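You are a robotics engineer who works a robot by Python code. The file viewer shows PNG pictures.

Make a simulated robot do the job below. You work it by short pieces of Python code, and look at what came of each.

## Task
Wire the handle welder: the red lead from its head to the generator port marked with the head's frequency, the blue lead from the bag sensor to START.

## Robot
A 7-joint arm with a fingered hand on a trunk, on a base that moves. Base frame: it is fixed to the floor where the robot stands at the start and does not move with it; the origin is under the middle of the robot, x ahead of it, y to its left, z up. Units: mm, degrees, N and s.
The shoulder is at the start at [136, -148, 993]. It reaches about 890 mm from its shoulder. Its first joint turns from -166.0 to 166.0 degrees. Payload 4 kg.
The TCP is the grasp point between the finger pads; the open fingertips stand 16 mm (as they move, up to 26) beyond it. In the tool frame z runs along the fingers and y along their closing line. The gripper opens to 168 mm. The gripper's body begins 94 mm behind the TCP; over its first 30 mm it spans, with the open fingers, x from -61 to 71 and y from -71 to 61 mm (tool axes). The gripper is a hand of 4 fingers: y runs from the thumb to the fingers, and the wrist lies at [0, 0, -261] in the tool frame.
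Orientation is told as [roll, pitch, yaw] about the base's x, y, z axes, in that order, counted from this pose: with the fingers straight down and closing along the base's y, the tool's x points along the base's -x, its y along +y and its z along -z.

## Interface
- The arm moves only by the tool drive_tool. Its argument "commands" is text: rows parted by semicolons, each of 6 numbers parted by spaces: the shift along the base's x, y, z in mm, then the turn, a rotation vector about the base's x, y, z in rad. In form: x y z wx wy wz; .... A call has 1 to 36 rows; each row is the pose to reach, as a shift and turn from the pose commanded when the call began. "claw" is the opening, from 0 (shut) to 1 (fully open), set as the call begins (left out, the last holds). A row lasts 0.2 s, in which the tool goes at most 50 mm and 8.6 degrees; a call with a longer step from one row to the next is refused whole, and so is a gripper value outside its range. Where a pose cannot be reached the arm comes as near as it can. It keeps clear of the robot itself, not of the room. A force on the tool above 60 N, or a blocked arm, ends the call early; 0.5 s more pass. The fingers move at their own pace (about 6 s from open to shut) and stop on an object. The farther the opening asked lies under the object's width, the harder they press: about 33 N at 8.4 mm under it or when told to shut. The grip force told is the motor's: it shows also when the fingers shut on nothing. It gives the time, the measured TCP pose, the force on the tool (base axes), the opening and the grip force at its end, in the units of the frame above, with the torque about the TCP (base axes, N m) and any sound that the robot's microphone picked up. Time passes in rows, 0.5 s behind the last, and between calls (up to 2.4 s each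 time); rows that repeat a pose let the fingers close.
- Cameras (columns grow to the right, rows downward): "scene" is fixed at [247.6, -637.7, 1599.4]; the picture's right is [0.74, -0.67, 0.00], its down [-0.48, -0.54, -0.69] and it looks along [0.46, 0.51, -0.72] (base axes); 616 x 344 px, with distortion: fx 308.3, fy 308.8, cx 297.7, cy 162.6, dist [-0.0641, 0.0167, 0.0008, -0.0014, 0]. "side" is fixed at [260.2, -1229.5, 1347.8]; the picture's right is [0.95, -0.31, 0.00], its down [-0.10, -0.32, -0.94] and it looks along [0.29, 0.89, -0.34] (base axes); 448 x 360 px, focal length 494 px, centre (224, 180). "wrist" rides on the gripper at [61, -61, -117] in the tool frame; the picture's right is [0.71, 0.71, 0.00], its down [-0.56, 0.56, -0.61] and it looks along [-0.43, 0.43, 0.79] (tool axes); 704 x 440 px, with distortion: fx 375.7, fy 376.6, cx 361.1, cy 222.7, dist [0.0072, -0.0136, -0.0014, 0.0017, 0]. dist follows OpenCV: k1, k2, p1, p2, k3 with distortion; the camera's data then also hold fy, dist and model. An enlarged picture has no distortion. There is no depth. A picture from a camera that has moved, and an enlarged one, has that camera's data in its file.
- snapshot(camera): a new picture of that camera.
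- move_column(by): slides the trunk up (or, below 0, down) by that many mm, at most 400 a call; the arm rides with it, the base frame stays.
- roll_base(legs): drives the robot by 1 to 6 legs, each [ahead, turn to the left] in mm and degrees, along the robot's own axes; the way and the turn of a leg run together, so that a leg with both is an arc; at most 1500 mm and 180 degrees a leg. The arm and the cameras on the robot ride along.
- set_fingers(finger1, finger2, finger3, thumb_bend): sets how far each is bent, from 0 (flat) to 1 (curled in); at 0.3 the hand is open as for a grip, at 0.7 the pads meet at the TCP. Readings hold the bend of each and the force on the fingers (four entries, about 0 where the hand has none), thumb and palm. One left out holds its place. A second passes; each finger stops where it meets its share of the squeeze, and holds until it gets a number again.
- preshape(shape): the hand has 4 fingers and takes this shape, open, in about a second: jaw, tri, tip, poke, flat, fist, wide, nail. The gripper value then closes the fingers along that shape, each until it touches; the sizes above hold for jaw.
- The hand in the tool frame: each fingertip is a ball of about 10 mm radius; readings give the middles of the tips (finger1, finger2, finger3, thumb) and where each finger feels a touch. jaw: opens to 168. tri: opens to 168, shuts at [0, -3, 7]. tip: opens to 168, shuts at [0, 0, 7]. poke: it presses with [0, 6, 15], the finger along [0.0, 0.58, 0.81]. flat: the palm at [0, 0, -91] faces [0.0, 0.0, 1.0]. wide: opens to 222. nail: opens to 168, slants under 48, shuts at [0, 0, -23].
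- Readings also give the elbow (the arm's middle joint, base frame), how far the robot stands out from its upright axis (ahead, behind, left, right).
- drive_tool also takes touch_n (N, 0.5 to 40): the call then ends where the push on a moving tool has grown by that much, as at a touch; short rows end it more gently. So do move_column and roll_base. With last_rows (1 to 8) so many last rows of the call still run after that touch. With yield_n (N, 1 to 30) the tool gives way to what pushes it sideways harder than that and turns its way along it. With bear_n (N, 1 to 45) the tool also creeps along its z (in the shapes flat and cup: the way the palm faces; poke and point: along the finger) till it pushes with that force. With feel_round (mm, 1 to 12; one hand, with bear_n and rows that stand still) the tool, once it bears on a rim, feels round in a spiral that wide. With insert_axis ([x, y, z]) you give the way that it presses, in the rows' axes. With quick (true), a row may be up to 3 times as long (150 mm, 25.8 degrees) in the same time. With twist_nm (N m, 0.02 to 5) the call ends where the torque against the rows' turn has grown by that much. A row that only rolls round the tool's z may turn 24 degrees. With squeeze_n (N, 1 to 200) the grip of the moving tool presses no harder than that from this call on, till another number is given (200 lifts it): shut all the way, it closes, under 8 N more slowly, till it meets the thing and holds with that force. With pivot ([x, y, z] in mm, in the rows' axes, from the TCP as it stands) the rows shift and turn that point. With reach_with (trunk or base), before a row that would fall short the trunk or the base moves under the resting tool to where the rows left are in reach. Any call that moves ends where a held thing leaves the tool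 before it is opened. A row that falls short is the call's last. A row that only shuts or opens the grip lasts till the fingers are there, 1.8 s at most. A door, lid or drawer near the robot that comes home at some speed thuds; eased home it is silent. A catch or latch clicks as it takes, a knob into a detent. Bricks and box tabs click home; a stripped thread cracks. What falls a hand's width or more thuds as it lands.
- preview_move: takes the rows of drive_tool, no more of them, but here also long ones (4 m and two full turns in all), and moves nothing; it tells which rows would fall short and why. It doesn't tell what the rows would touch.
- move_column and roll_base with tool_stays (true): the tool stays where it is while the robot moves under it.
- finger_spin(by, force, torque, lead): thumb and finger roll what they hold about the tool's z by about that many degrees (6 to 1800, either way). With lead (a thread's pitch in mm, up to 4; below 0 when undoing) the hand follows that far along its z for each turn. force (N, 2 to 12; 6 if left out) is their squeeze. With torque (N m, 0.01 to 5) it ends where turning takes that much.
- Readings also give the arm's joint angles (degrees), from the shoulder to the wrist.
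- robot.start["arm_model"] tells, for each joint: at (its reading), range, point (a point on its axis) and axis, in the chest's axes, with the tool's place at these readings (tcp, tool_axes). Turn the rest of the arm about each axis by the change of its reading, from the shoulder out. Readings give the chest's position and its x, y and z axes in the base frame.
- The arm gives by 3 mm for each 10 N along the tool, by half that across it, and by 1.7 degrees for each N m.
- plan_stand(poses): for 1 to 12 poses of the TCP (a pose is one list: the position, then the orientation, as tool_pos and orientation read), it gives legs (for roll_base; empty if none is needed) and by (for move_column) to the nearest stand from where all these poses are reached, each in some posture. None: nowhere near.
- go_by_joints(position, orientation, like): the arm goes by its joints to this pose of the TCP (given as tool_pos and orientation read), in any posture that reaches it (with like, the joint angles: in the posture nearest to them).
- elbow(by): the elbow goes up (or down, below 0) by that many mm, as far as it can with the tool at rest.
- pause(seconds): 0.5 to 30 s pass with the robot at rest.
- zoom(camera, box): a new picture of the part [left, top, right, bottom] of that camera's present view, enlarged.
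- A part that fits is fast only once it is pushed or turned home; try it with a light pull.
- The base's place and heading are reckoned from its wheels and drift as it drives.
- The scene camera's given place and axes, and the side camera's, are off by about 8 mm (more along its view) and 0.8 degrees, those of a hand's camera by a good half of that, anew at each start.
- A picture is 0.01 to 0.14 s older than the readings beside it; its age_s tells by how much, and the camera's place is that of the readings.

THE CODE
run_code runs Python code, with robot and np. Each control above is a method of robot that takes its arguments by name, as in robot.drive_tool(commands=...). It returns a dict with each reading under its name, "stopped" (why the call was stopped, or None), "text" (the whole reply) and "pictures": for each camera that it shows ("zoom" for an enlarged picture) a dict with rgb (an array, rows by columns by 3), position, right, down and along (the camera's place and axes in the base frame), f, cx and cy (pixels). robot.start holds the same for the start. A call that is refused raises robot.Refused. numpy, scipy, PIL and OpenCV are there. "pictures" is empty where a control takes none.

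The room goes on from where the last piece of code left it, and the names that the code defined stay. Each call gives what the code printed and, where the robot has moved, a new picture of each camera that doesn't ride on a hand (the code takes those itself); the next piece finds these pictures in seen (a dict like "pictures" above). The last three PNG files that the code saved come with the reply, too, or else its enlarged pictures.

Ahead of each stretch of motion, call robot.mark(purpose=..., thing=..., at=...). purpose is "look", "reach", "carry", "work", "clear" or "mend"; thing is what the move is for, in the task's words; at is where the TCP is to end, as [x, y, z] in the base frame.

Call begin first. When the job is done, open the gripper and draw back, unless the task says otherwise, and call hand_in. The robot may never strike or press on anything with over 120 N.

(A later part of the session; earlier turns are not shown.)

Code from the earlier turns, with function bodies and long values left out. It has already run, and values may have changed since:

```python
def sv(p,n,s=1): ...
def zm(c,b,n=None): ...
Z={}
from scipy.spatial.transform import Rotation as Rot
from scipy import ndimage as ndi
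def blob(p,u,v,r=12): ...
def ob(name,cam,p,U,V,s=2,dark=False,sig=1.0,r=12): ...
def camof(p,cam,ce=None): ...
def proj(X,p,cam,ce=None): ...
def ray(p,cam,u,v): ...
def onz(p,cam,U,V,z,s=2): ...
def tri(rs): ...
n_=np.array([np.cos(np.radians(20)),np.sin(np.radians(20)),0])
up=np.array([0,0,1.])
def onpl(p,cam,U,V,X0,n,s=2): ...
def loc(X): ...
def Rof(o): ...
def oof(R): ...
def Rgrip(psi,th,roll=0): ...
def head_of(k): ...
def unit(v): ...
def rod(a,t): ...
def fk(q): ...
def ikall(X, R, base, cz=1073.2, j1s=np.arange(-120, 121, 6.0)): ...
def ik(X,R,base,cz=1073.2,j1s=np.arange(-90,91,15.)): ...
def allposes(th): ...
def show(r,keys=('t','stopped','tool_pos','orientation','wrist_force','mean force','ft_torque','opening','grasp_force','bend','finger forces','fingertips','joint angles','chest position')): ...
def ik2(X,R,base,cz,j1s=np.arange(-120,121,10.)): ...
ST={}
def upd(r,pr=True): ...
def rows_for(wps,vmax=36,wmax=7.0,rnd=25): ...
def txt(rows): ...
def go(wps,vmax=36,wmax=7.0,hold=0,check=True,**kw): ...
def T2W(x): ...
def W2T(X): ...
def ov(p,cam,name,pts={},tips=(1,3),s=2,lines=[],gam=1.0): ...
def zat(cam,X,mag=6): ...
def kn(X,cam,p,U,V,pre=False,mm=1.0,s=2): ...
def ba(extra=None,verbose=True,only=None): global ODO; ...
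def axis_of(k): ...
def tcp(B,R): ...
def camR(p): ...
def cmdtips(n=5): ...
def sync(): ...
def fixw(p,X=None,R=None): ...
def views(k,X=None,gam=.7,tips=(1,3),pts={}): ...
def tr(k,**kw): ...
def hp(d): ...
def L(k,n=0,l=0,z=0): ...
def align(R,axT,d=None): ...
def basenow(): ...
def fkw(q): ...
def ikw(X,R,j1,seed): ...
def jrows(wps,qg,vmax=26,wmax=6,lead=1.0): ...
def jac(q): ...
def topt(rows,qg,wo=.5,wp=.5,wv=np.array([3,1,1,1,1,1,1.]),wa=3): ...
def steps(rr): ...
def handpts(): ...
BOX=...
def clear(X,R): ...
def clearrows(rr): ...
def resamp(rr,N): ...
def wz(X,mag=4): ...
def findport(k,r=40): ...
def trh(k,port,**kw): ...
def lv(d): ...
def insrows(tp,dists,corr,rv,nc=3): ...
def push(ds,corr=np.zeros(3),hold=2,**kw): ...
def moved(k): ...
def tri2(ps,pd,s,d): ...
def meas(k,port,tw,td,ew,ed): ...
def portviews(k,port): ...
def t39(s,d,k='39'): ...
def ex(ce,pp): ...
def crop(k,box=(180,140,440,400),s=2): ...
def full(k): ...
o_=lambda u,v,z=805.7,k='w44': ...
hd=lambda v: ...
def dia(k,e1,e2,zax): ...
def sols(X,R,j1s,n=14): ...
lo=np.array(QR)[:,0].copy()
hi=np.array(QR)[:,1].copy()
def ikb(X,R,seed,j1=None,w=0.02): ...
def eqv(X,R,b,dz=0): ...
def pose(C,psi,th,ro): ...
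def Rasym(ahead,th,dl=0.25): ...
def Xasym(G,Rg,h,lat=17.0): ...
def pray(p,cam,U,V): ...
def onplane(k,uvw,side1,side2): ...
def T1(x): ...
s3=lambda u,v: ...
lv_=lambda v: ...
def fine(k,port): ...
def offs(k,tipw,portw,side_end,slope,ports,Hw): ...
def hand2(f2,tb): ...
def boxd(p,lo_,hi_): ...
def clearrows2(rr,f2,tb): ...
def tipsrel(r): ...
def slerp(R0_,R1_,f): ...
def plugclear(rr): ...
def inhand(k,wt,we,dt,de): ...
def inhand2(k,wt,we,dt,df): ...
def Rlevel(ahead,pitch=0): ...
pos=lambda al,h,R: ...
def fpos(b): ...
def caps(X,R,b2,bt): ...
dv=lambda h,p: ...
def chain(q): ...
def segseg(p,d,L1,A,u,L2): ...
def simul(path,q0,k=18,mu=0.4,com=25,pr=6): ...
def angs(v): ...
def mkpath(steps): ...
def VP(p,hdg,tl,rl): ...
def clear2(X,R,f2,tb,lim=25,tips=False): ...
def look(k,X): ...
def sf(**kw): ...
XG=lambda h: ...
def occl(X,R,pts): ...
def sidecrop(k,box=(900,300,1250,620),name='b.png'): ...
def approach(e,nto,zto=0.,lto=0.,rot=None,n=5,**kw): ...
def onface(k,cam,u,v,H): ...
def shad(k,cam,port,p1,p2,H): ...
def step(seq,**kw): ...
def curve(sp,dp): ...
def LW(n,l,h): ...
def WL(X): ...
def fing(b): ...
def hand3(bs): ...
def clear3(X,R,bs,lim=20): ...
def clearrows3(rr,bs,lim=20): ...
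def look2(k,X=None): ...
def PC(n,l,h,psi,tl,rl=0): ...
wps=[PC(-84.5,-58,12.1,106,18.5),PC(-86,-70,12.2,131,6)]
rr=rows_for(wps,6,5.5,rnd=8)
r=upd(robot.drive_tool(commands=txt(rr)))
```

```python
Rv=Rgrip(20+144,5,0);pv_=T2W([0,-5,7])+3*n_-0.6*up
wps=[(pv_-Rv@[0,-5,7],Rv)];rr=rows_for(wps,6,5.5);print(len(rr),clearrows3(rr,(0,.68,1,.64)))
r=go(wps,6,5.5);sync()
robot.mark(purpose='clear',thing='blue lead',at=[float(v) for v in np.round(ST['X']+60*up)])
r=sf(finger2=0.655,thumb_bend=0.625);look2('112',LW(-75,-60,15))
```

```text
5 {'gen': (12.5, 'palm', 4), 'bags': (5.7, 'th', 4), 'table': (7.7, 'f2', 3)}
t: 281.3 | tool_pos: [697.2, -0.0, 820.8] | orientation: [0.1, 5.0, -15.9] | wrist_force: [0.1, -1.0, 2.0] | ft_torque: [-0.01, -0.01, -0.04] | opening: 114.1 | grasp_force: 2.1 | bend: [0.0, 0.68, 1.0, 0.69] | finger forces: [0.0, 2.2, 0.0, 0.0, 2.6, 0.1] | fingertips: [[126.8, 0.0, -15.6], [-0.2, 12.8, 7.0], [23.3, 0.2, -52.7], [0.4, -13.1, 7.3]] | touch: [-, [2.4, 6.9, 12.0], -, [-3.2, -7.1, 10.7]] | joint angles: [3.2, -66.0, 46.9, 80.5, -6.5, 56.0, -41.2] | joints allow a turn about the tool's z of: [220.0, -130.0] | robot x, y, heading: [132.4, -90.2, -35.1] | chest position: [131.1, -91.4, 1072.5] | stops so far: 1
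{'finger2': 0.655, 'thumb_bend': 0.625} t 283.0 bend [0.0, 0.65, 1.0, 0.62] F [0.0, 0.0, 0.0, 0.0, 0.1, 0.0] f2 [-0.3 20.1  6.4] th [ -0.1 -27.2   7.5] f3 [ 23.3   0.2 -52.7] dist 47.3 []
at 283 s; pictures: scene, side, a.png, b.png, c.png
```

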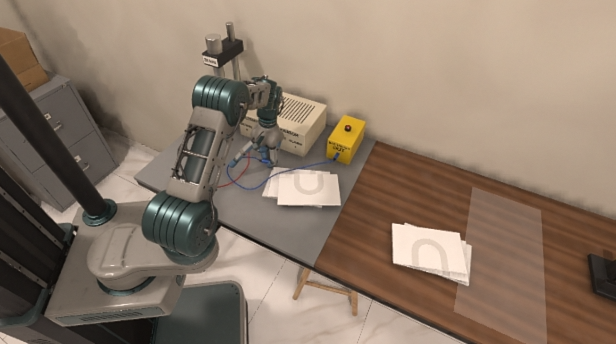

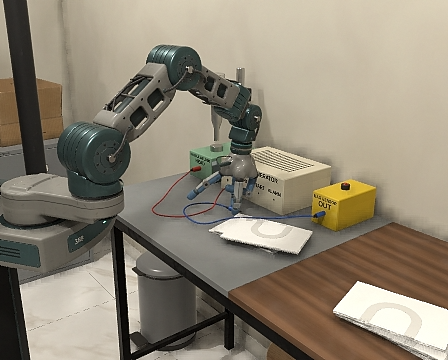

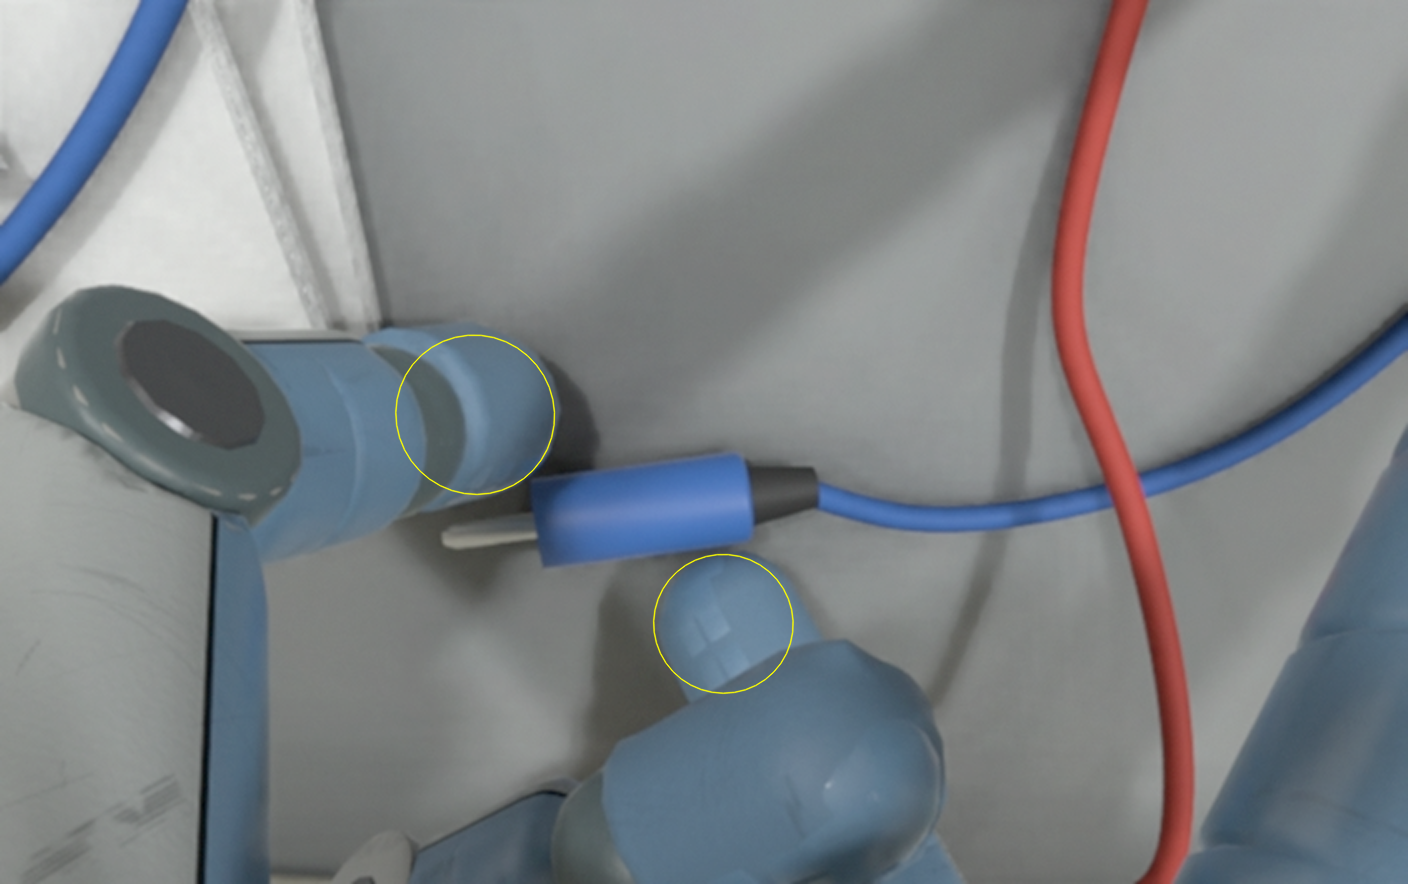

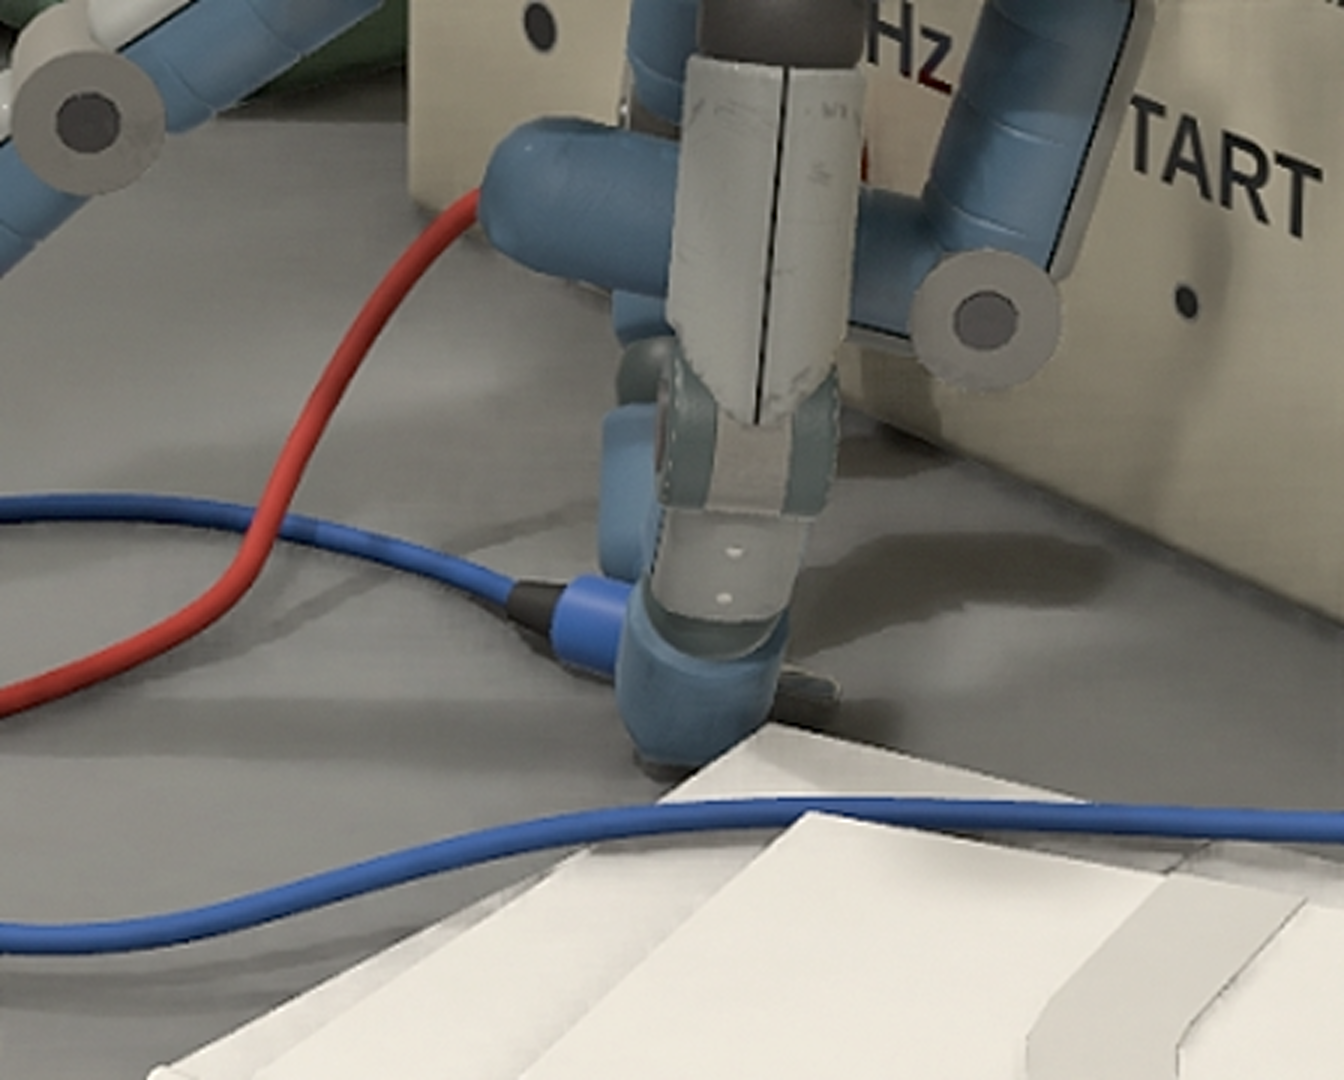

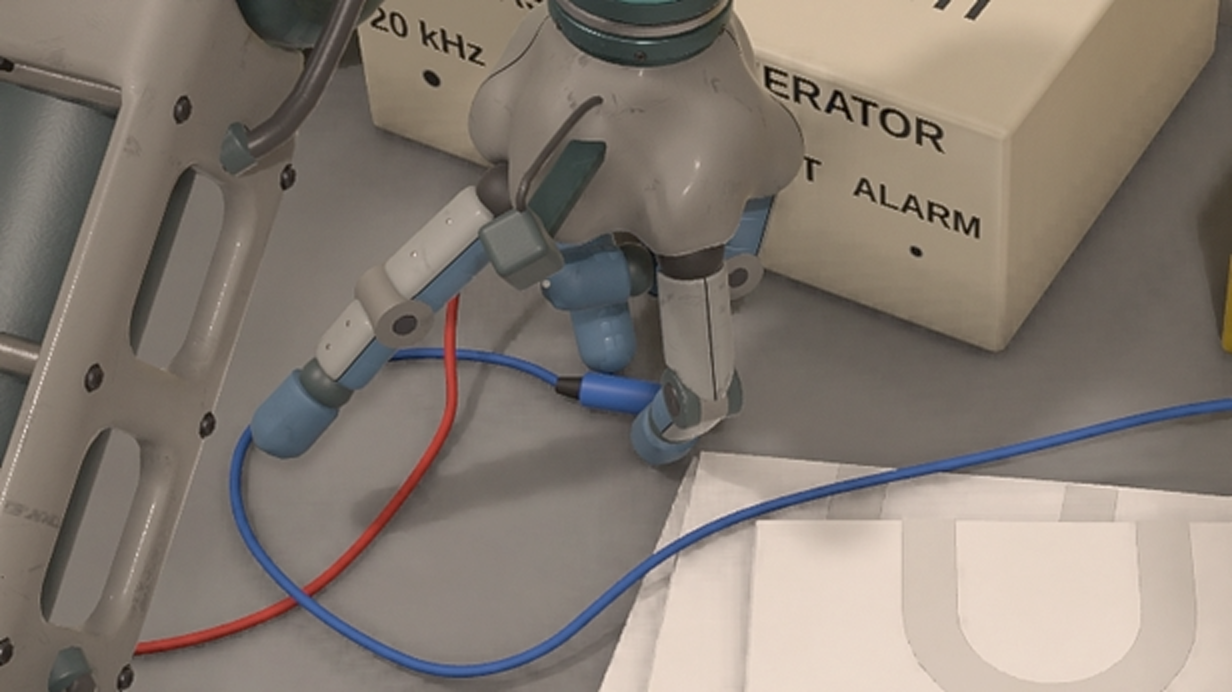

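```python
t1=o_(443,539,806.3,'w112');e1=o_(817,490,806.3,'w112');print(WL(t1),WL(e1),np.linalg.norm(t1-e1),hd(t1-e1))
print(WL(onz(Z['d112'],'side',*s3(840,692),806.3)),WL(onz(Z['s112'],'scene',558,386,806.3)))
a=unit(t1-e1);t=np.cross(up,a);G=t1-31*a
Rg=Rgrip(hd(a)+3,12,0)
qn=np.array(ST['r']['joint angles']);qs=qn.copy();qs[6]=150
print(np.round(ikb(XG(13),Rg,qs)[0]),ikb(XG(13),Rg,qs)[1],clear3(XG(13),Rg,(.62,.655,1,.655)),clear3(XG(13),Rg,(0,.685,1,.685)))
gl=WL(G);pf=hd(a)+3-20
wps=[PC(-86,-70,45,132,4),PC(-92,-70,92,70,4),PC(-95,-70,100,10,8),PC(-92,-69,88,-45,11),PC(gl[0],gl[1],50,pf,12),PC(gl[0],gl[1],24,pf,12)]
def rows_long(wps,vmax,wmax,k=30):
    pts=[ST['X']]+[w[0] for w in wps];Rr=[ST['R']]+[w[1] for w in wps];Xs=[pts[0]];Qs=[Rot.from_matrix(Rr[0]).as_quat()]
    for i in range(len(wps)):
        dR=Rot.from_matrix(Rr[i+1]@Rr[i].T).as_rotvec();m=max(2,int(40*max(np.linalg.norm(pts[i+1]-pts[i])/vmax,np.degrees(np.linalg.norm(dR))/wmax)))
        for s_ in np.linspace(0,1,m+1)[1:]:
            Xs.append(pts[i]*(1-s_)+pts[i+1]*s_);qq=(Rot.from_rotvec(dR*s_)*Rot.from_matrix(Rr[i])).as_quat();Qs.append(qq*np.sign(qq@Qs[-1]))
    D=np.c_[np.array(Xs),np.array(Qs)];E=np.vstack([2*D[0]-D[k:0:-1],D,2*D[-1]-D[-2:-k-2:-1]]);D=ndi.uniform_filter1d(E,2*k+1,axis=0)[k:-k]
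    N=int(np.ceil(len(D)/40+2));v=np.array([min(1,(i+.7)/2.5,(N-i-.4)/3) for i in range(N)]);ss=np.cumsum(v)/v.sum()*(len(D)-1)
    out=[]
    for x_ in ss:
        w_=np.array([np.interp(x_,np.arange(len(D)),D[:,j]) for j in range(7)]);out.append(np.r_[w_[:3]-ST['X'],(Rot.from_quat(w_[3:])*Rot.from_matrix(ST['R'].T)).as_rotvec()])
    return np.array(out)
rr=rows_long(wps,25,8.2);print(len(rr),clearrows3(rr,(0,.655,1,.625)));print(robot.preview_move(commands=txt(rr))['text'])
```

```text
[-77.84 -94.61   6.5 ] [-91.93 -43.25   6.5 ] 53.26365225633053 -54.65859995179324
[-77.17 -94.97   6.5 ] [-92.13 -43.71   6.5 ]
[  2. -78.  43.  89.  18.  47. 170.] 0.004773819648930284 {'table': (8.0, 'f2'), 'redcord': (17.8, 'f3hub')} {'table': (7.9, 'f2'), 'redcord': (17.8, 'f3hub')}
30 {'gen': (11.5, 'f1tip', 12), 'bags': (7.2, 'th', 0), 'table': (13.9, 'f2', 0)}
would fall short: row 29, 30 (row 29: joint 4, 5 at its end (1 is at the shoulder); short by 14.0 mm and 1.0 degrees; another posture of the arm reaches the last pose; with reach_with the robot looks for a place from which the rows are in reach)
fingertips at the last pose, as now bent (base frame): [[767.0, -90.0, 873.0], [677.0, -8.0, 824.0], [700.0, -4.0, 886.0], [714.0, 21.0, 824.0]]
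at 283 s; pictures: scene, side
```

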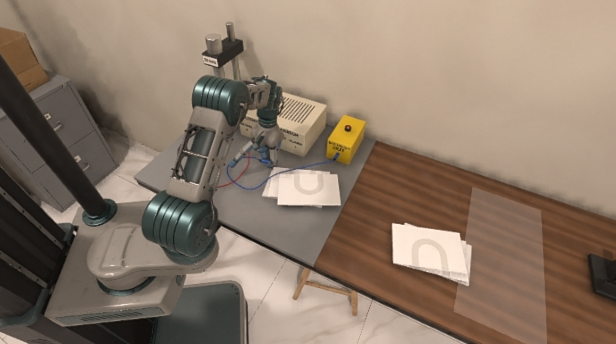

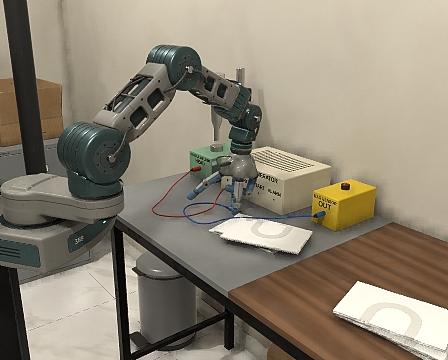

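```python
from PIL import Image
s1=robot.snapshot(camera='scene')['pictures']['scene'];s2=robot.snapshot(camera='wrist')['pictures']['wrist']
Image.fromarray(s2['rgb']).resize((1408,880),Image.LANCZOS).save('a.png')
zz=zat('side',LW(-50,-60,40),3.5);Image.fromarray(zz['rgb']).resize((zz['rgb'].shape[1]*2,zz['rgb'].shape[0]*2),Image.LANCZOS).save('b.png')
zz=zat('scene',LW(-50,-60,20),3);Image.fromarray(zz['rgb']).resize((zz['rgb'].shape[1]*2,zz['rgb'].shape[0]*2),Image.LANCZOS).save('c.png')
print(BOX)
```

```text
{'table': ([-370, -1500, -100], [400, 320, -40.5]), 'paper': ([-215, -360, -100], [-15, -110, -28]), 'gen': ([0, -175, -50], [200, 101, 71]), 'weld': ([0, 154, -50], [200, 289, 51]), 'anvil': ([50, 201, 0], [91, 241, 72]), 'horn': ([63, 214, 80], [78, 228, 170]), 'horn2': ([47, 197, 150], [94, 245, 315]), 'block': ([34, 190, 210], [195, 252, 265]), 'sens': ([40, -341, -50], [190, -249, 51]), 'lamp': ([95, -310, 0], [130, -280, 70])}
at 283 s; pictures: a.png, b.png, c.png
```

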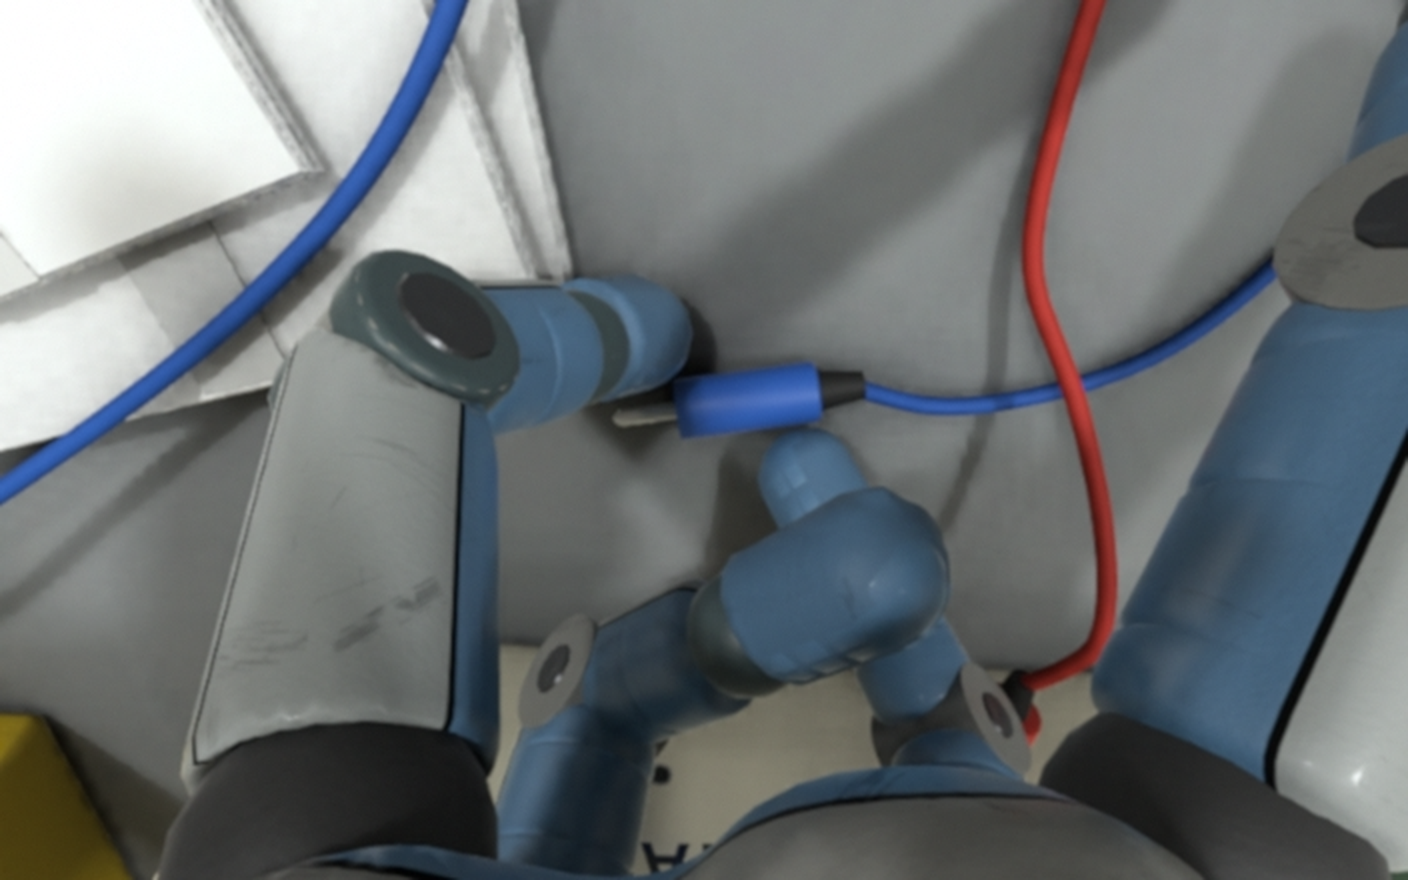

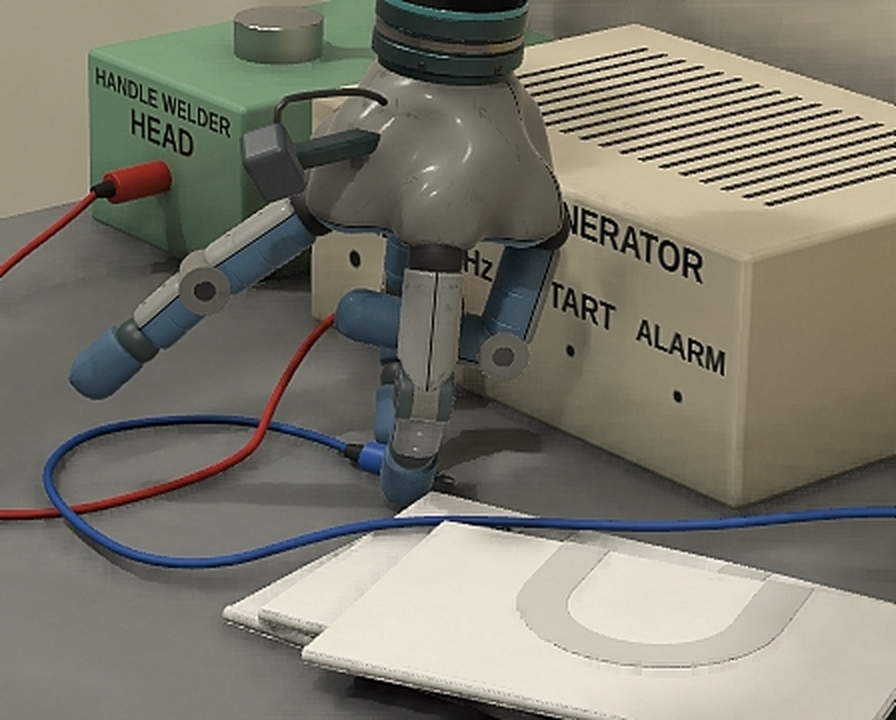

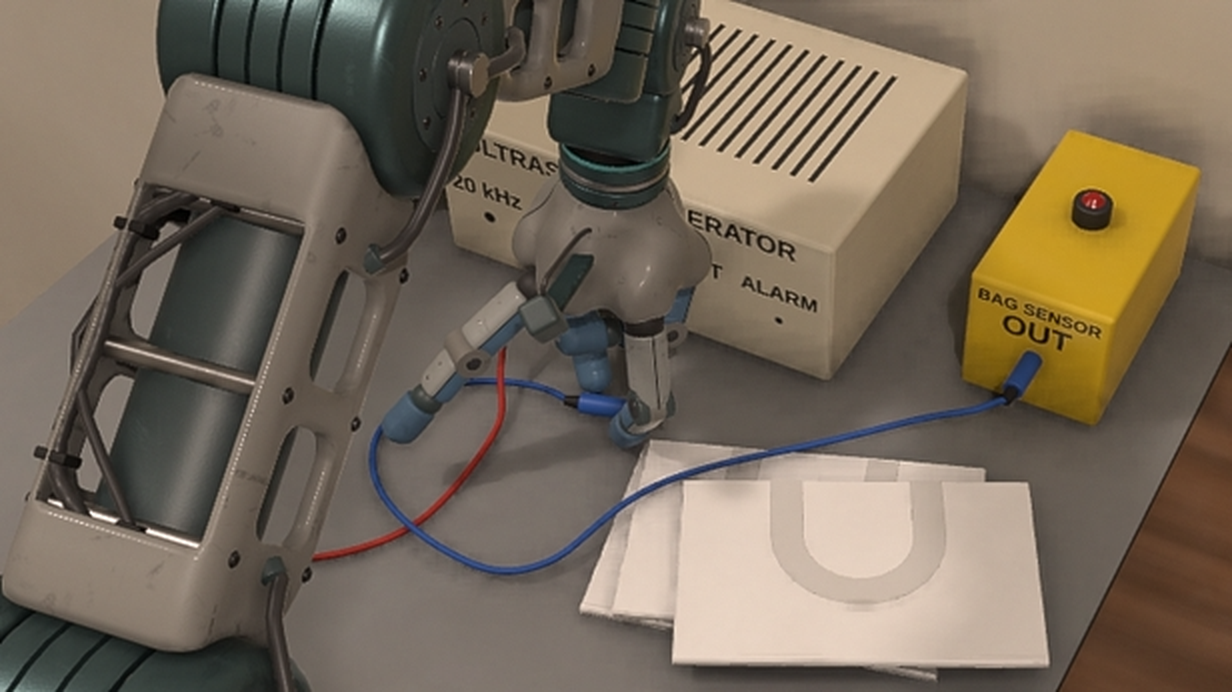

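```python
for b in (0,.3,.5,.55,.58,.6,.62,.64,.655,.685,.7,.72,.775,1.0): print(b,np.round(fing(b),1))
print(ST['r']['fingertips'],ST['r']['bend'])
print('a',a,hd(a),'G',WL(G))
gl=WL(G)
for hw in (-50,-46,-43,-40):
    pf=hw-20
    wps=[PC(-86,-70,45,132,4),PC(-92,-70,92,70,4),PC(-95,-70,100,10,8),PC(-92,-69,88,-45,11),PC(gl[0],gl[1],50,pf,12),PC(gl[0],gl[1],12,pf,12)]
    rr=rows_long(wps,25,8.2)
    pv=robot.preview_move(commands=txt(rr));print(hw,len(rr),pv['text'][:700]);print()
```

```text
0 [126.8 -15.6  88.  -58.3]
0.3 [ 94.    7.   90.  -60.3]
0.5 [ 52.    7.   78.  -50.4]
0.55 [ 41.5   7.   71.9 -47.1]
0.58 [ 35.2   7.   67.7 -45.3]
0.6 [ 31.    7.   64.7 -44.3]
0.62 [ 26.8   7.   61.8 -43.4]
0.64 [ 22.6   7.   58.9 -42.7]
0.655 [ 19.4   7.   56.7 -42.3]
0.685 [ 13.1   7.   53.1 -41.8]
0.7 [ 10.    7.   51.5 -41.7]
0.72 [  6.5   4.5  49.8 -41.6]
0.775 [ -4.   -4.3  44.5 -41.6]
1.0 [-23.3 -52.7  34.4 -42.9]
[[126.8, 0.0, -15.6], [-0.3, 20.1, 6.4], [23.3, 0.2, -52.7], [-0.1, -27.2, 7.5]] [0.0, 0.65, 1.0, 0.62]
a [ 0.58 -0.82  0.  ] -54.65859995179324 G [-86.04 -64.72   6.5 ]
-50 30 would fall short: row 28, 29, 30 (row 28: joint 4, 5 at its end (1 is at the shoulder); short by 19.0 mm and 2.0 degrees; another posture of the arm reaches the last pose; with reach_with the robot looks for a place from which the rows are in reach)
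fingertips at the last pose, as now bent (base frame): [[770.0, -87.0, 861.0], [678.0, -9.0, 812.0], [700.0, -4.0, 874.0], [714.0, 21.0, 812.0]]

-46 30 would fall short: row 27, 28, 29, 30 (row 27: joint 4, 5 at its end (1 is at the shoulder); short by 10.0 mm and 3.0 degrees; another posture of the arm reaches the last pose; with reach_with the robot looks for a place from which the rows are in reach)
fingertips at the last pose, as now bent (base frame): [[776.0, -82.0, 861.0], [679.0, -10.0, 812.0], [700.0, -3.0, 874.0], [713.0, 23.0, 812.0]]

-43 29 would fall short: row 26, 27, 28, 29 (row 26: joint 4, 5 at its end (1 is at the shoulder); short by 20.0 mm and 7.0 degrees; another posture of the arm reaches the last pose; with reach_with the robot looks for a place from which the rows are in reach)
fingertips at the last pose, as now bent (base frame): [[780.0, -77.0, 861.0], [680.0, -10.0, 812.0], [701.0, -3.0, 874.0], [712.0, 24.0, 812.0]]

-40 29 would fall short: row 26, 27, 28, 29 (row 26: joint 4, 5 at its end (1 is at the shoulder); short by 23.0 mm and 7.0 degrees; another posture of the arm reaches the last pose; with reach_with the robot looks for a place from which the rows are in reach)
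fingertips at the last pose, as now bent (base frame): [[785.0, -73.0, 861.0], [680.0, -11.0, 812.0], [701.0, -2.0, 874.0], [711.0, 25.0, 812.0]]
at 283 s; pictures: scene, side
```

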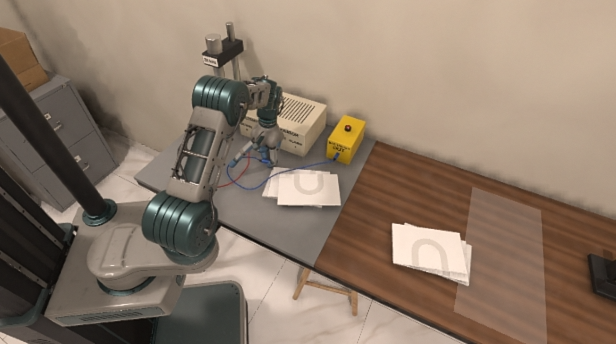

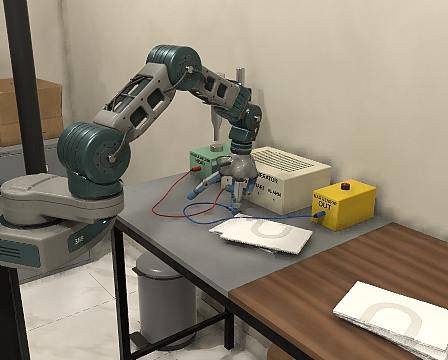

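```python
print(lo,hi)
qn=np.array(ST['r']['joints'] if 'joints' in ST['r'] else [3,-66,47,80,-6,56,-41],float);print(ST['r'].keys());print(qn)
hw=-52;pf=hw-20
wps=[PC(-86,-70,45,132,4),PC(-92,-70,92,70,4),PC(-95,-70,100,10,8),PC(-92,-69,88,-45,11),PC(gl[0],gl[1],50,pf,12),PC(gl[0],gl[1],12,pf,12)]
s_=qn.copy()
for X_,R_ in wps:
    s_,e_=ikb(X_,R_,s_);print(np.round(s_),round(e_,2))
for j1 in (-30,-15,0,15,30,45,60):
    s2_,e_=ikb(*wps[-1],s_,j1=j1);print(j1,np.round(s2_),round(e_,2))
print('start')
for j1 in (-30,-15,0,15,30,45,60):
    s2_,e_=ikb(*PC(-39,-76.8,39,0,37,-20),np.array([3,-66,47,80,-6,56,100.]),j1=j1);print(j1,np.round(s2_),round(e_,2))
```

```text
[-164. -135.  -84.    2.  -84. -115. -172.] [164. 135. 118. 147.  84. 115. 172.]
dict_keys(['stopped', 'text', 't', 'tool_pos', 'orientation', 'wrist_force', 'mean force', 'ft_torque', 'opening', 'grasp_force', 'shape', 'bend', 'finger forces', 'fingertips', 'joint angles', 'elbow', 'trunk travel left (down, up)', 'robot x, y, heading', 'stands out', 'chest position', 'chest axes', 'stops so far', 'pictures'])
[  3. -66.  47.  80.  -6.  56. -41.]
[  4. -67.  42.  82.  -6.  58. -29.] 0.0
[  3. -66.  32.  89.  -7.  57.  33.] 0.01
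[  4. -71.  26.  98.   0.  48.  91.] 0.01
[ -1. -74.  28.  99.  15.  48. 142.] 0.01
[ -5. -71.  35.  94.  19.  49. 169.] 0.0
[ -5. -71.  40.  95.  17.  44. 171.] 0.0
-30 [-30. -39.  31. 112.  15.  35. 167.] 0.01
-15 [-15. -59.  36. 103.  16.  40. 170.] 0.0
0 [ -0. -76.  43.  90.  17.  46. 170.] 0.0
15 [ 15. -92.  51.  74.  20.  54. 167.] 0.01
30 [  30. -107.   64.   50.   28.   64.  158.] 0.04
45 [  37. -115.   74.   31.   39.   71.  147.] 4.74
60 [  40. -118.   75.   30.   38.   71.  148.] 11.29
start
-30 [-30. -50.  27. 135.  30. -10. 106.] 0.02
-15 [-15. -70.  31. 126.  32.  -4. 107.] 0.02
0 [  0. -86.  36. 115.  33.   2. 105.] 0.01
15 [  15. -101.   42.  103.   33.    7.  101.] 0.01
30 [  30. -114.   49.   89.   33.   12.   96.] 0.01
45 [  45. -126.   56.   74.   32.   18.   90.] 0.01
60 [  57. -135.   63.   61.   32.   22.   85.] 0.8
at 283 s; pictures: none, as the robot has not moved
```

```python
def unwrap(rr):
    rr=rr.copy()
    for i in range(1,len(rr)):
        v=rr[i,3:];nv=np.linalg.norm(v)
        if nv>1 and v@rr[i-1,3:]<0: rr[i,3:]=v/nv*(nv-2*np.pi)
    return rr
for hw in (-52,-40,-30,-20,-10,10):
    pf=hw-20
    wps=[PC(-86,-70,45,132,4),PC(-92,-70,92,70,4),PC(-95,-70,100,10,8),PC(-92,-69,88,(10+2*pf)/3,11),PC(gl[0],gl[1],50,pf,12),PC(gl[0],gl[1],12,pf,12)]
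    rr=rows_long(wps,25,8.2)
    for r_ in (rr,unwrap(rr)):
        try: print(hw,len(rr),robot.preview_move(commands=txt(r_))['text'].split('\n')[0][:200])
        except Exception as ex: print(ex)
print(ST['r']['text'])
```

```text
-52 30 would fall short: row 28, 29, 30 (row 28: joint 4, 5 at its end (1 is at the shoulder); short by 11.0 mm and 1.0 degrees; another posture of the arm reaches the last pose; with reach_with the robot lo
-52 30 every row is in reach
-40 29 would fall short: row 24, 25, 26, 27, 28, 29 (row 24: joint 4, 5 at its end (1 is at the shoulder); short by 2.0 mm and 3.0 degrees; another posture of the arm reaches the last pose; with reach_with t
-40 29 every row is in reach
-30 28 would fall short: row 24, 25, 26, 27, 28 (row 24: joint 4, 5 at its end (1 is at the shoulder); short by 2.0 mm and 18.0 degrees; another posture of the arm reaches the last pose; with reach_with the 
-30 28 every row is in reach
-20 26 would fall short: row 23, 24, 25, 26 (row 23: joint 4, 5 at its end (1 is at the shoulder); short by 4.0 mm and 34.0 degrees; another posture of the arm reaches the last pose; with reach_with the robo
-20 26 every row is in reach
-10 25 every row is in reach
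-10 25 every row is in reach
10 24 every row is in reach
10 24 every row is in reach
t: 283.0
tool_pos: [697.0, -0.1, 819.9]
orientation: [0.2, 5.0, -15.9]
wrist_force: [-0.4, 0.0, 0.2]
mean force: [-0.12, 0.01, 0.19]
ft_torque: [0.04, 0.0, -0.02]
opening: 116.3
grasp_force: 0.1
shape: fingers
bend: [0.0, 0.65, 1.0, 0.62]
finger forces: [0.0, 0.0, 0.0, 0.0, 0.1, 0.0]
fingertips: [[126.8, 0.0, -15.6], [-0.3, 20.1, 6.4], [23.3, 0.2, -52.7], [-0.1, -27.2, 7.5]]
joint angles: [3.2, -66.0, 47.1, 80.5, -6.5, 55.8, -41.1]
elbow: [503.7, -130.7, 1222.9]
trunk travel left (down, up): [-557.0, 33.0]
robot x, y, heading: [132.4, -90.2, -35.1]
stands out: [481.0, 255.0, 473.0, 267.0]
chest position: [131.3, -91.3, 1072.5]
chest axes: [[0.817, -0.5767, 0.0], [0.5767, 0.817, -0.0002], [0.0001, 0.0001, 1.0]]
stops so far: 1
at 283 s; pictures: scene, side
```

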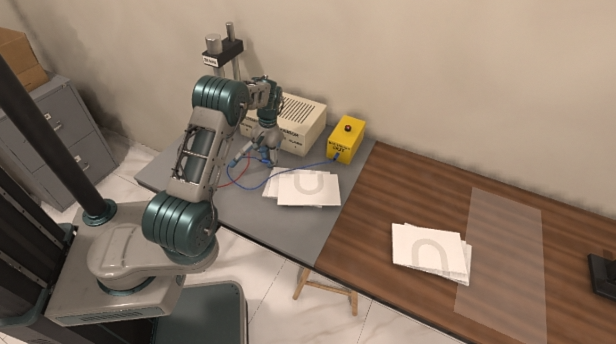

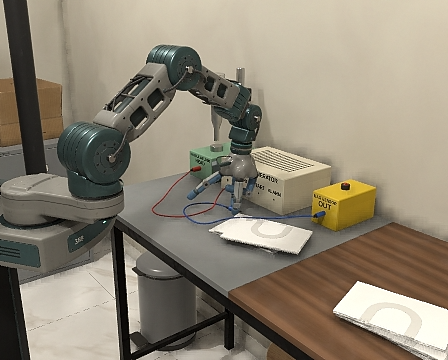

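```python
zz=zat('side',T2W([120,0,-22]),12);ov(zz,'side','a.png',tips=(0,),s=3,gam=.8)
zz=zat('side',T2W([0,-27,0]),12);ov(zz,'side','b.png',tips=(1,3),s=3,gam=.7)
zz=fixw(zm('wrist',[250,110,500,266]));ov(zz,'wrist','c.png',tips=(1,2,3),gam=.7)
```

```text
at 283 s; pictures: a.png, b.png, c.png
```

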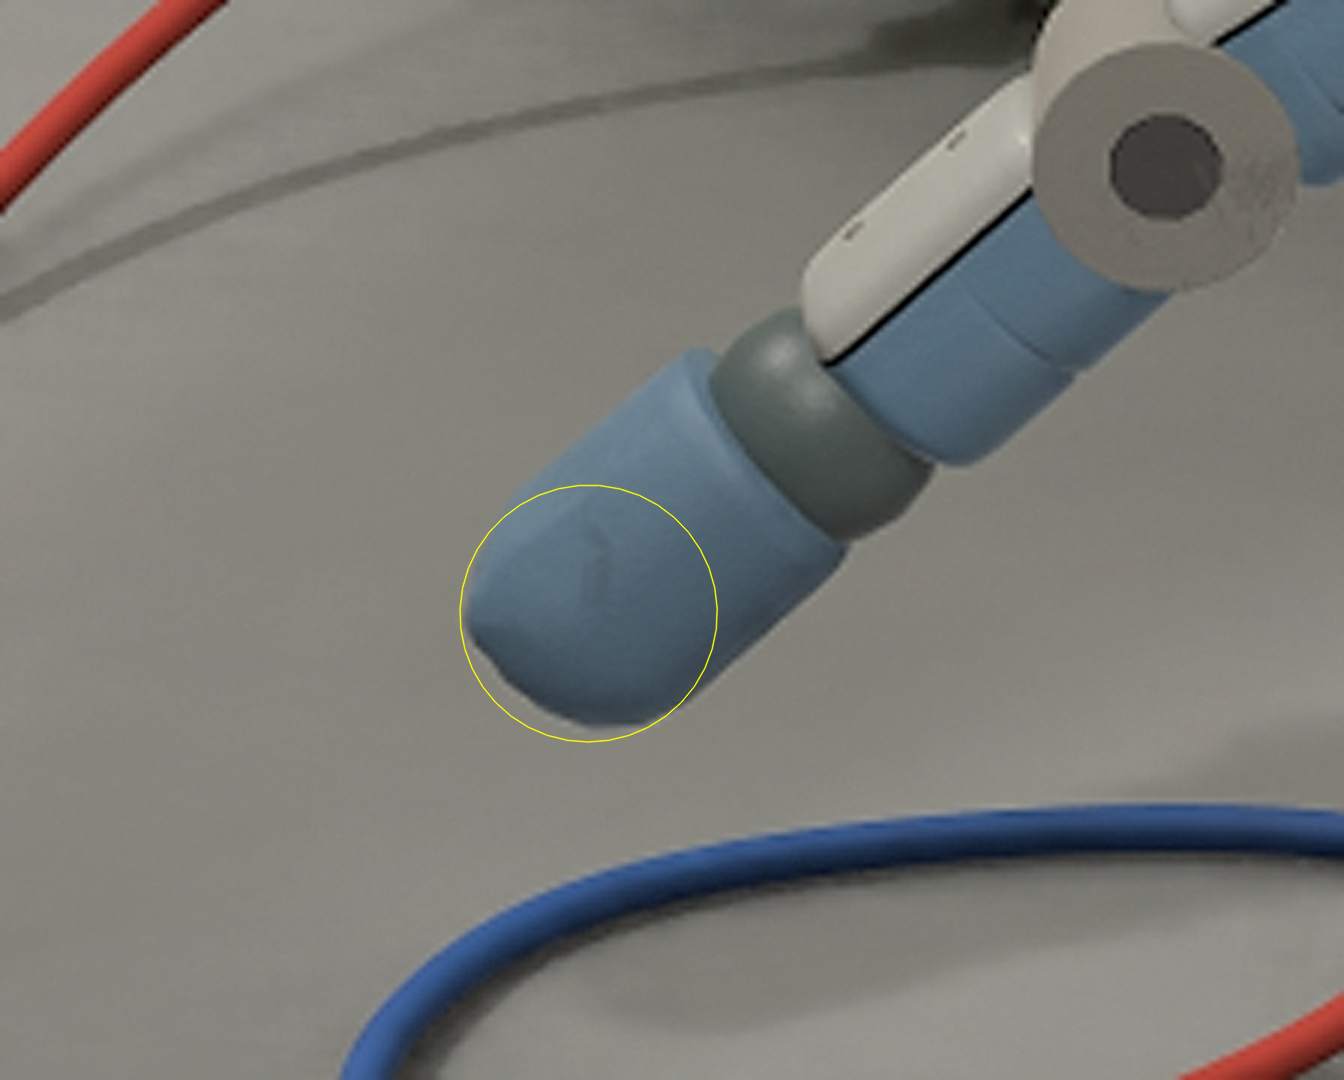

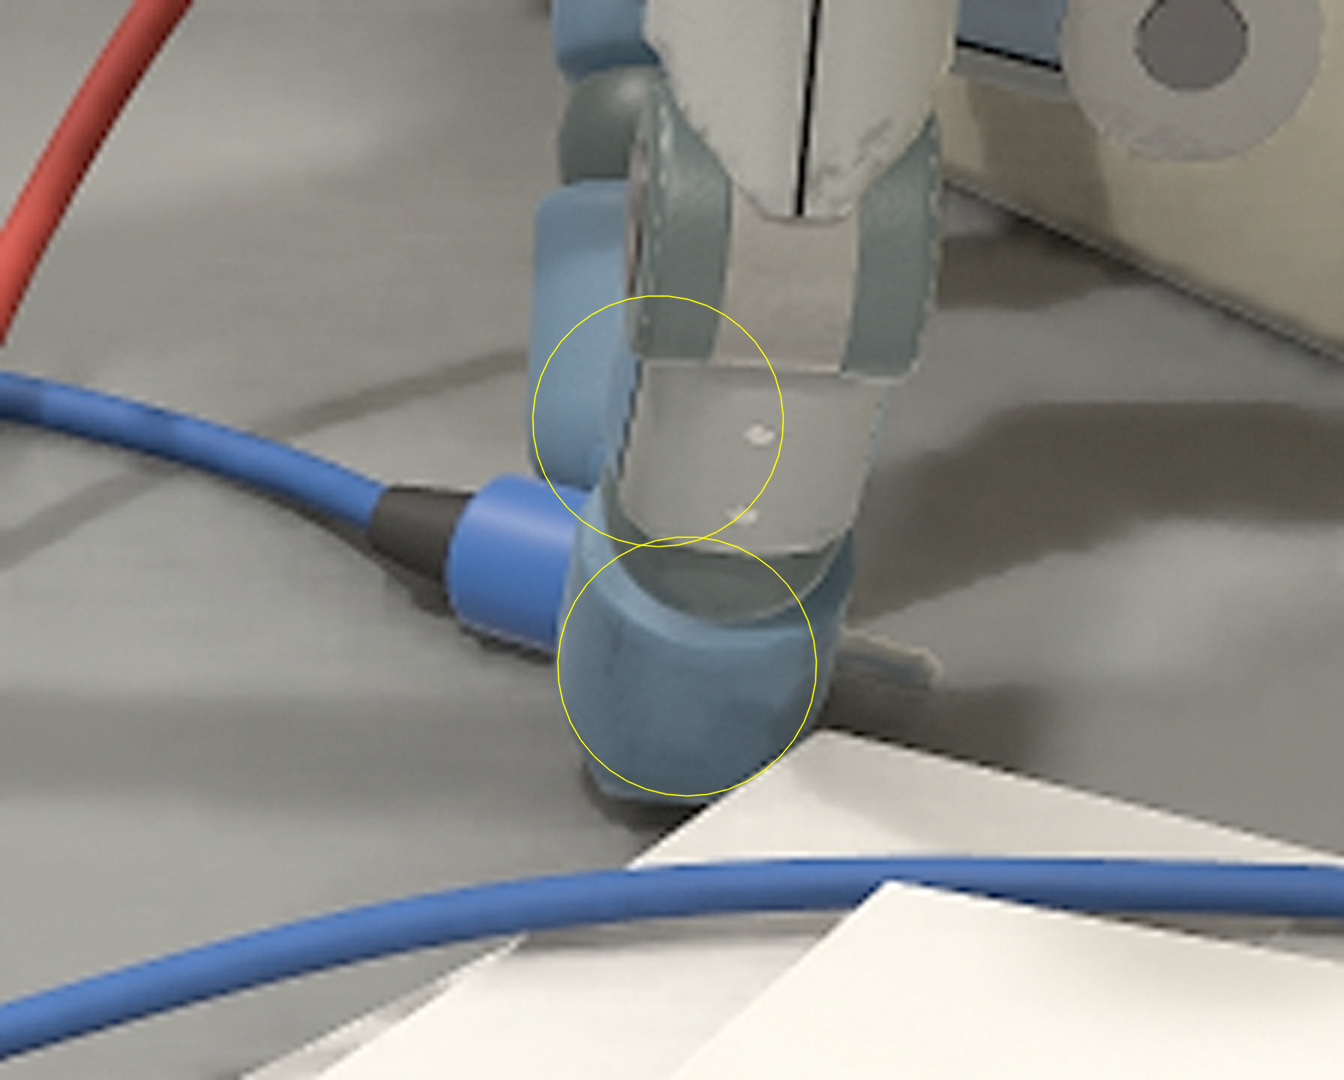

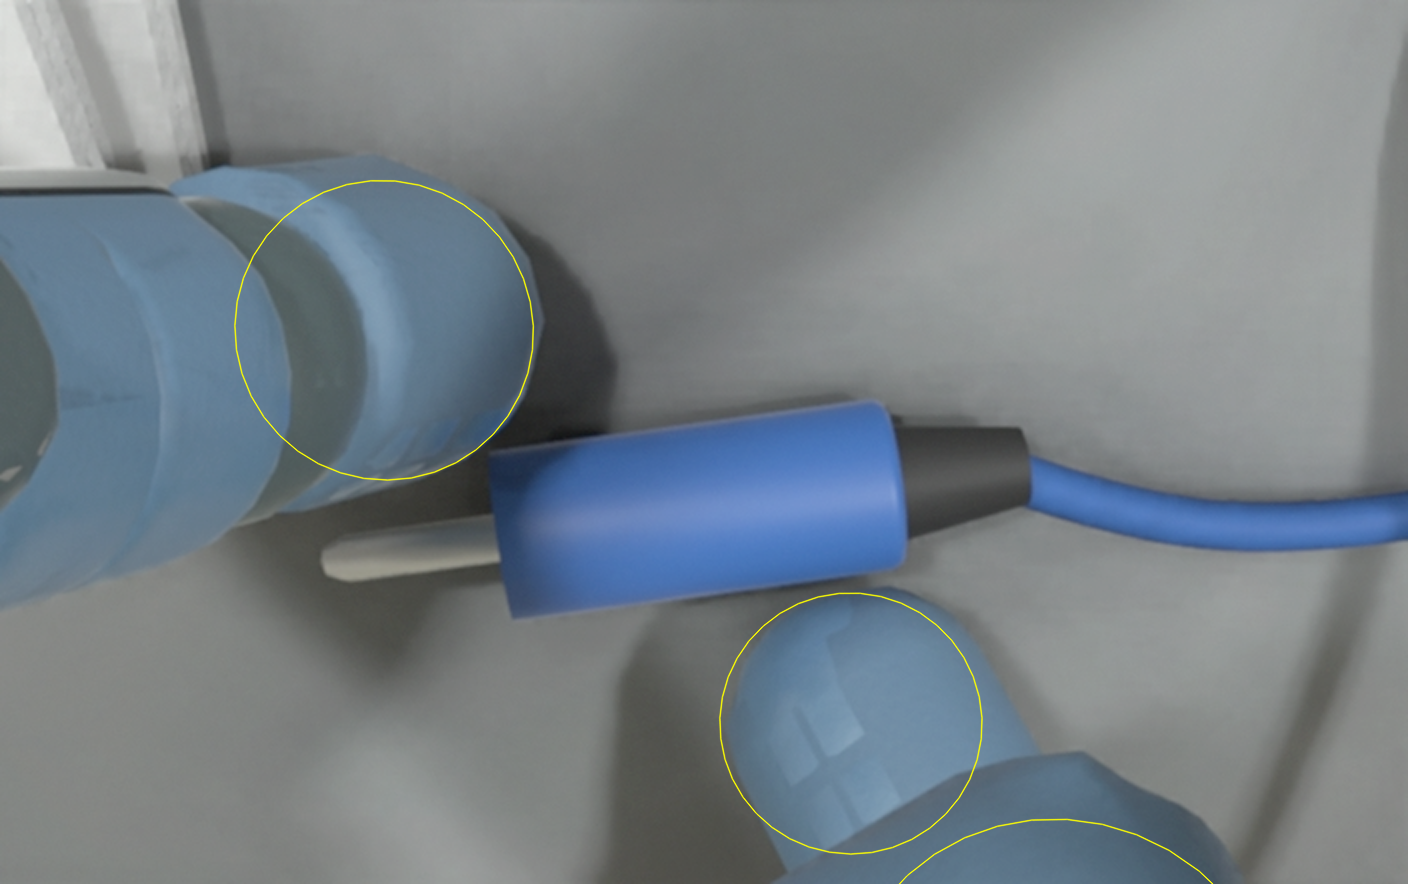

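```python
print(WL(t1),WL(e1))
G=t1-34*a;gl=WL(G);pf=hd(a)+1.5-20;TL=9.5
wps=[PC(-86,-70,45,132,4),PC(-92,-70,92,70,4),PC(-95,-70,100,10,8),PC(-92,-68,88,-45,10),PC(gl[0],gl[1],52,pf,TL),PC(gl[0],gl[1],29,pf,TL)]
rr=unwrap(rows_long(wps,25,8.0))
print(len(rr),robot.preview_move(commands=txt(rr))['text'].split('\n')[0])
print(clearrows3(rr,(0,.655,1,.625)))
print('max step',np.degrees(np.linalg.norm(np.diff(np.vstack([np.zeros(6),rr])[:,3:],axis=0),axis=1)).max())
r2=np.vstack([rr,rr[-1]-[0,0,18,0,0,0]]);print(robot.preview_move(commands=txt(r2))['text'].split('\n')[0])
for b in (0,.15,.3,.45,.6): print(b,clear3(*wps[-1],(b,.655,1,.655)))
print(clear3(*PC(gl[0],gl[1],12,pf,TL),(.6,.655,1,.655)))
```

```text
[-77.84 -94.61   6.5 ] [-91.93 -43.25   6.5 ]
31 every row is in reach
{'gen': (10.8, 'f1tip', 25), 'bags': (7.1, 'th', 0), 'table': (13.7, 'f2', 0)}
max step 7.910592149237008
every row is in reach
0 {}
0.15 {}
0.3 {}
0.45 {}
0.6 {}
{'table': (7.0, 'f2'), 'redcord': (17.8, 'f3hub')}
at 283 s; pictures: scene, side
```

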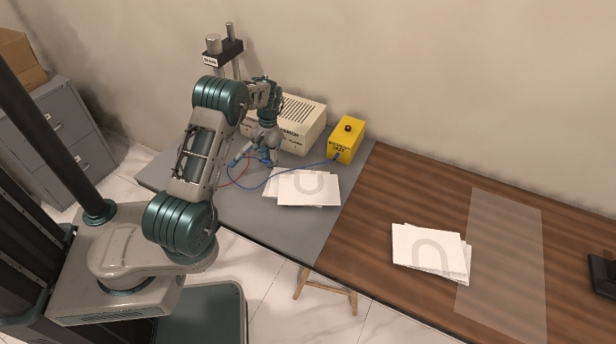

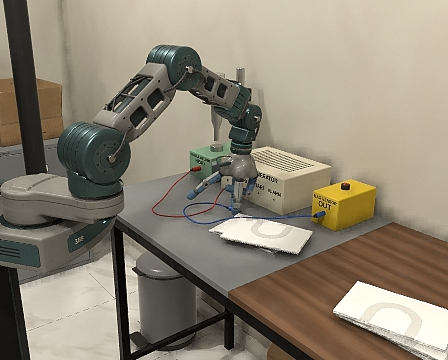

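```python
wps=[PC(-86,-70,45,132,4),PC(-92,-70,92,70,4),PC(-95,-70,102,10,9),PC(-93,-67,90,-56,10),PC(gl[0],gl[1],56,pf,TL),PC(gl[0],gl[1],29,pf,TL)]
rr=unwrap(rows_long(wps,25,8.0));cl=clearrows3(rr,(0,.655,1,.625));pv=robot.preview_move(commands=txt(rr))['text'];print(len(rr),cl,pv[:40])
assert pv.startswith('every row') and cl.get('gen',(99,))[0]>13
robot.mark(purpose='reach',thing='blue lead, free plug',at=[float(v) for v in PC(gl[0],gl[1],12.3,pf,TL)[0]])
r=upd(robot.drive_tool(commands=txt(rr)))
if r['stopped'] is None:
    sf(finger1=0.602,thumb_bend=0.65,finger2=0.65);sync()
k='113';look(k,G);print(ST['r']['fingertips'])
Z['v'+k]=fixw(zm('wrist',[0,0,704,440]));ov(Z['v'+k],'wrist','c.png',tips=(0,1,3),gam=.7,pts={'t':t1,'e':e1})
```

```text
31 {'gen': (13.3, 'f1tip', 13), 'bags': (7.1, 'th', 0), 'table': (13.8, 'f2', 0)} every row is in reach
fingertips at the 
t: 289.5 | tool_pos: [691.6, 7.2, 835.9] | orientation: [0.1, 9.7, 126.9] | wrist_force: [0.5, -1.0, 0.0] | ft_torque: [-0.02, -0.03, 0.0] | opening: 116.2 | grasp_force: 0.0 | bend: [0.0, 0.65, 1.0, 0.62] | finger forces: [0.1, 0.0, 0.0, 0.0, 0.0, 0.0] | fingertips: [[126.8, 0.0, -15.6], [-0.3, 20.1, 6.4], [23.3, 0.2, -52.7], [0.2, -26.4, 6.9]] | joint angles: [-6.8, -67.4, 37.3, 95.7, 14.2, 46.6, 171.7] | joints allow a turn about the tool's z of: [0.0, -340.0] | robot x, y, heading: [132.4, -90.2, -35.1] | chest position: [131.3, -91.3, 1072.5] | stops so far: 1
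{'finger1': 0.602, 'thumb_bend': 0.65, 'finger2': 0.65} t 290.8 bend [0.38, 0.65, 1.0, 0.65] F [0.1, 0.0, 0.0, 0.0, 0.0, 0.0] f2 [-0.3 20.1  6.4] th [  0.1 -19.4   6.9] f3 [ 23.3   0.2 -52.7] dist 39.5 []
[[73.7, -0.6, 13.8], [-0.3, 20.1, 6.4], [23.3, 0.2, -52.7], [0.1, -19.4, 6.9]]
at 291 s; pictures: scene, side, a.png, b.png, c.png
```

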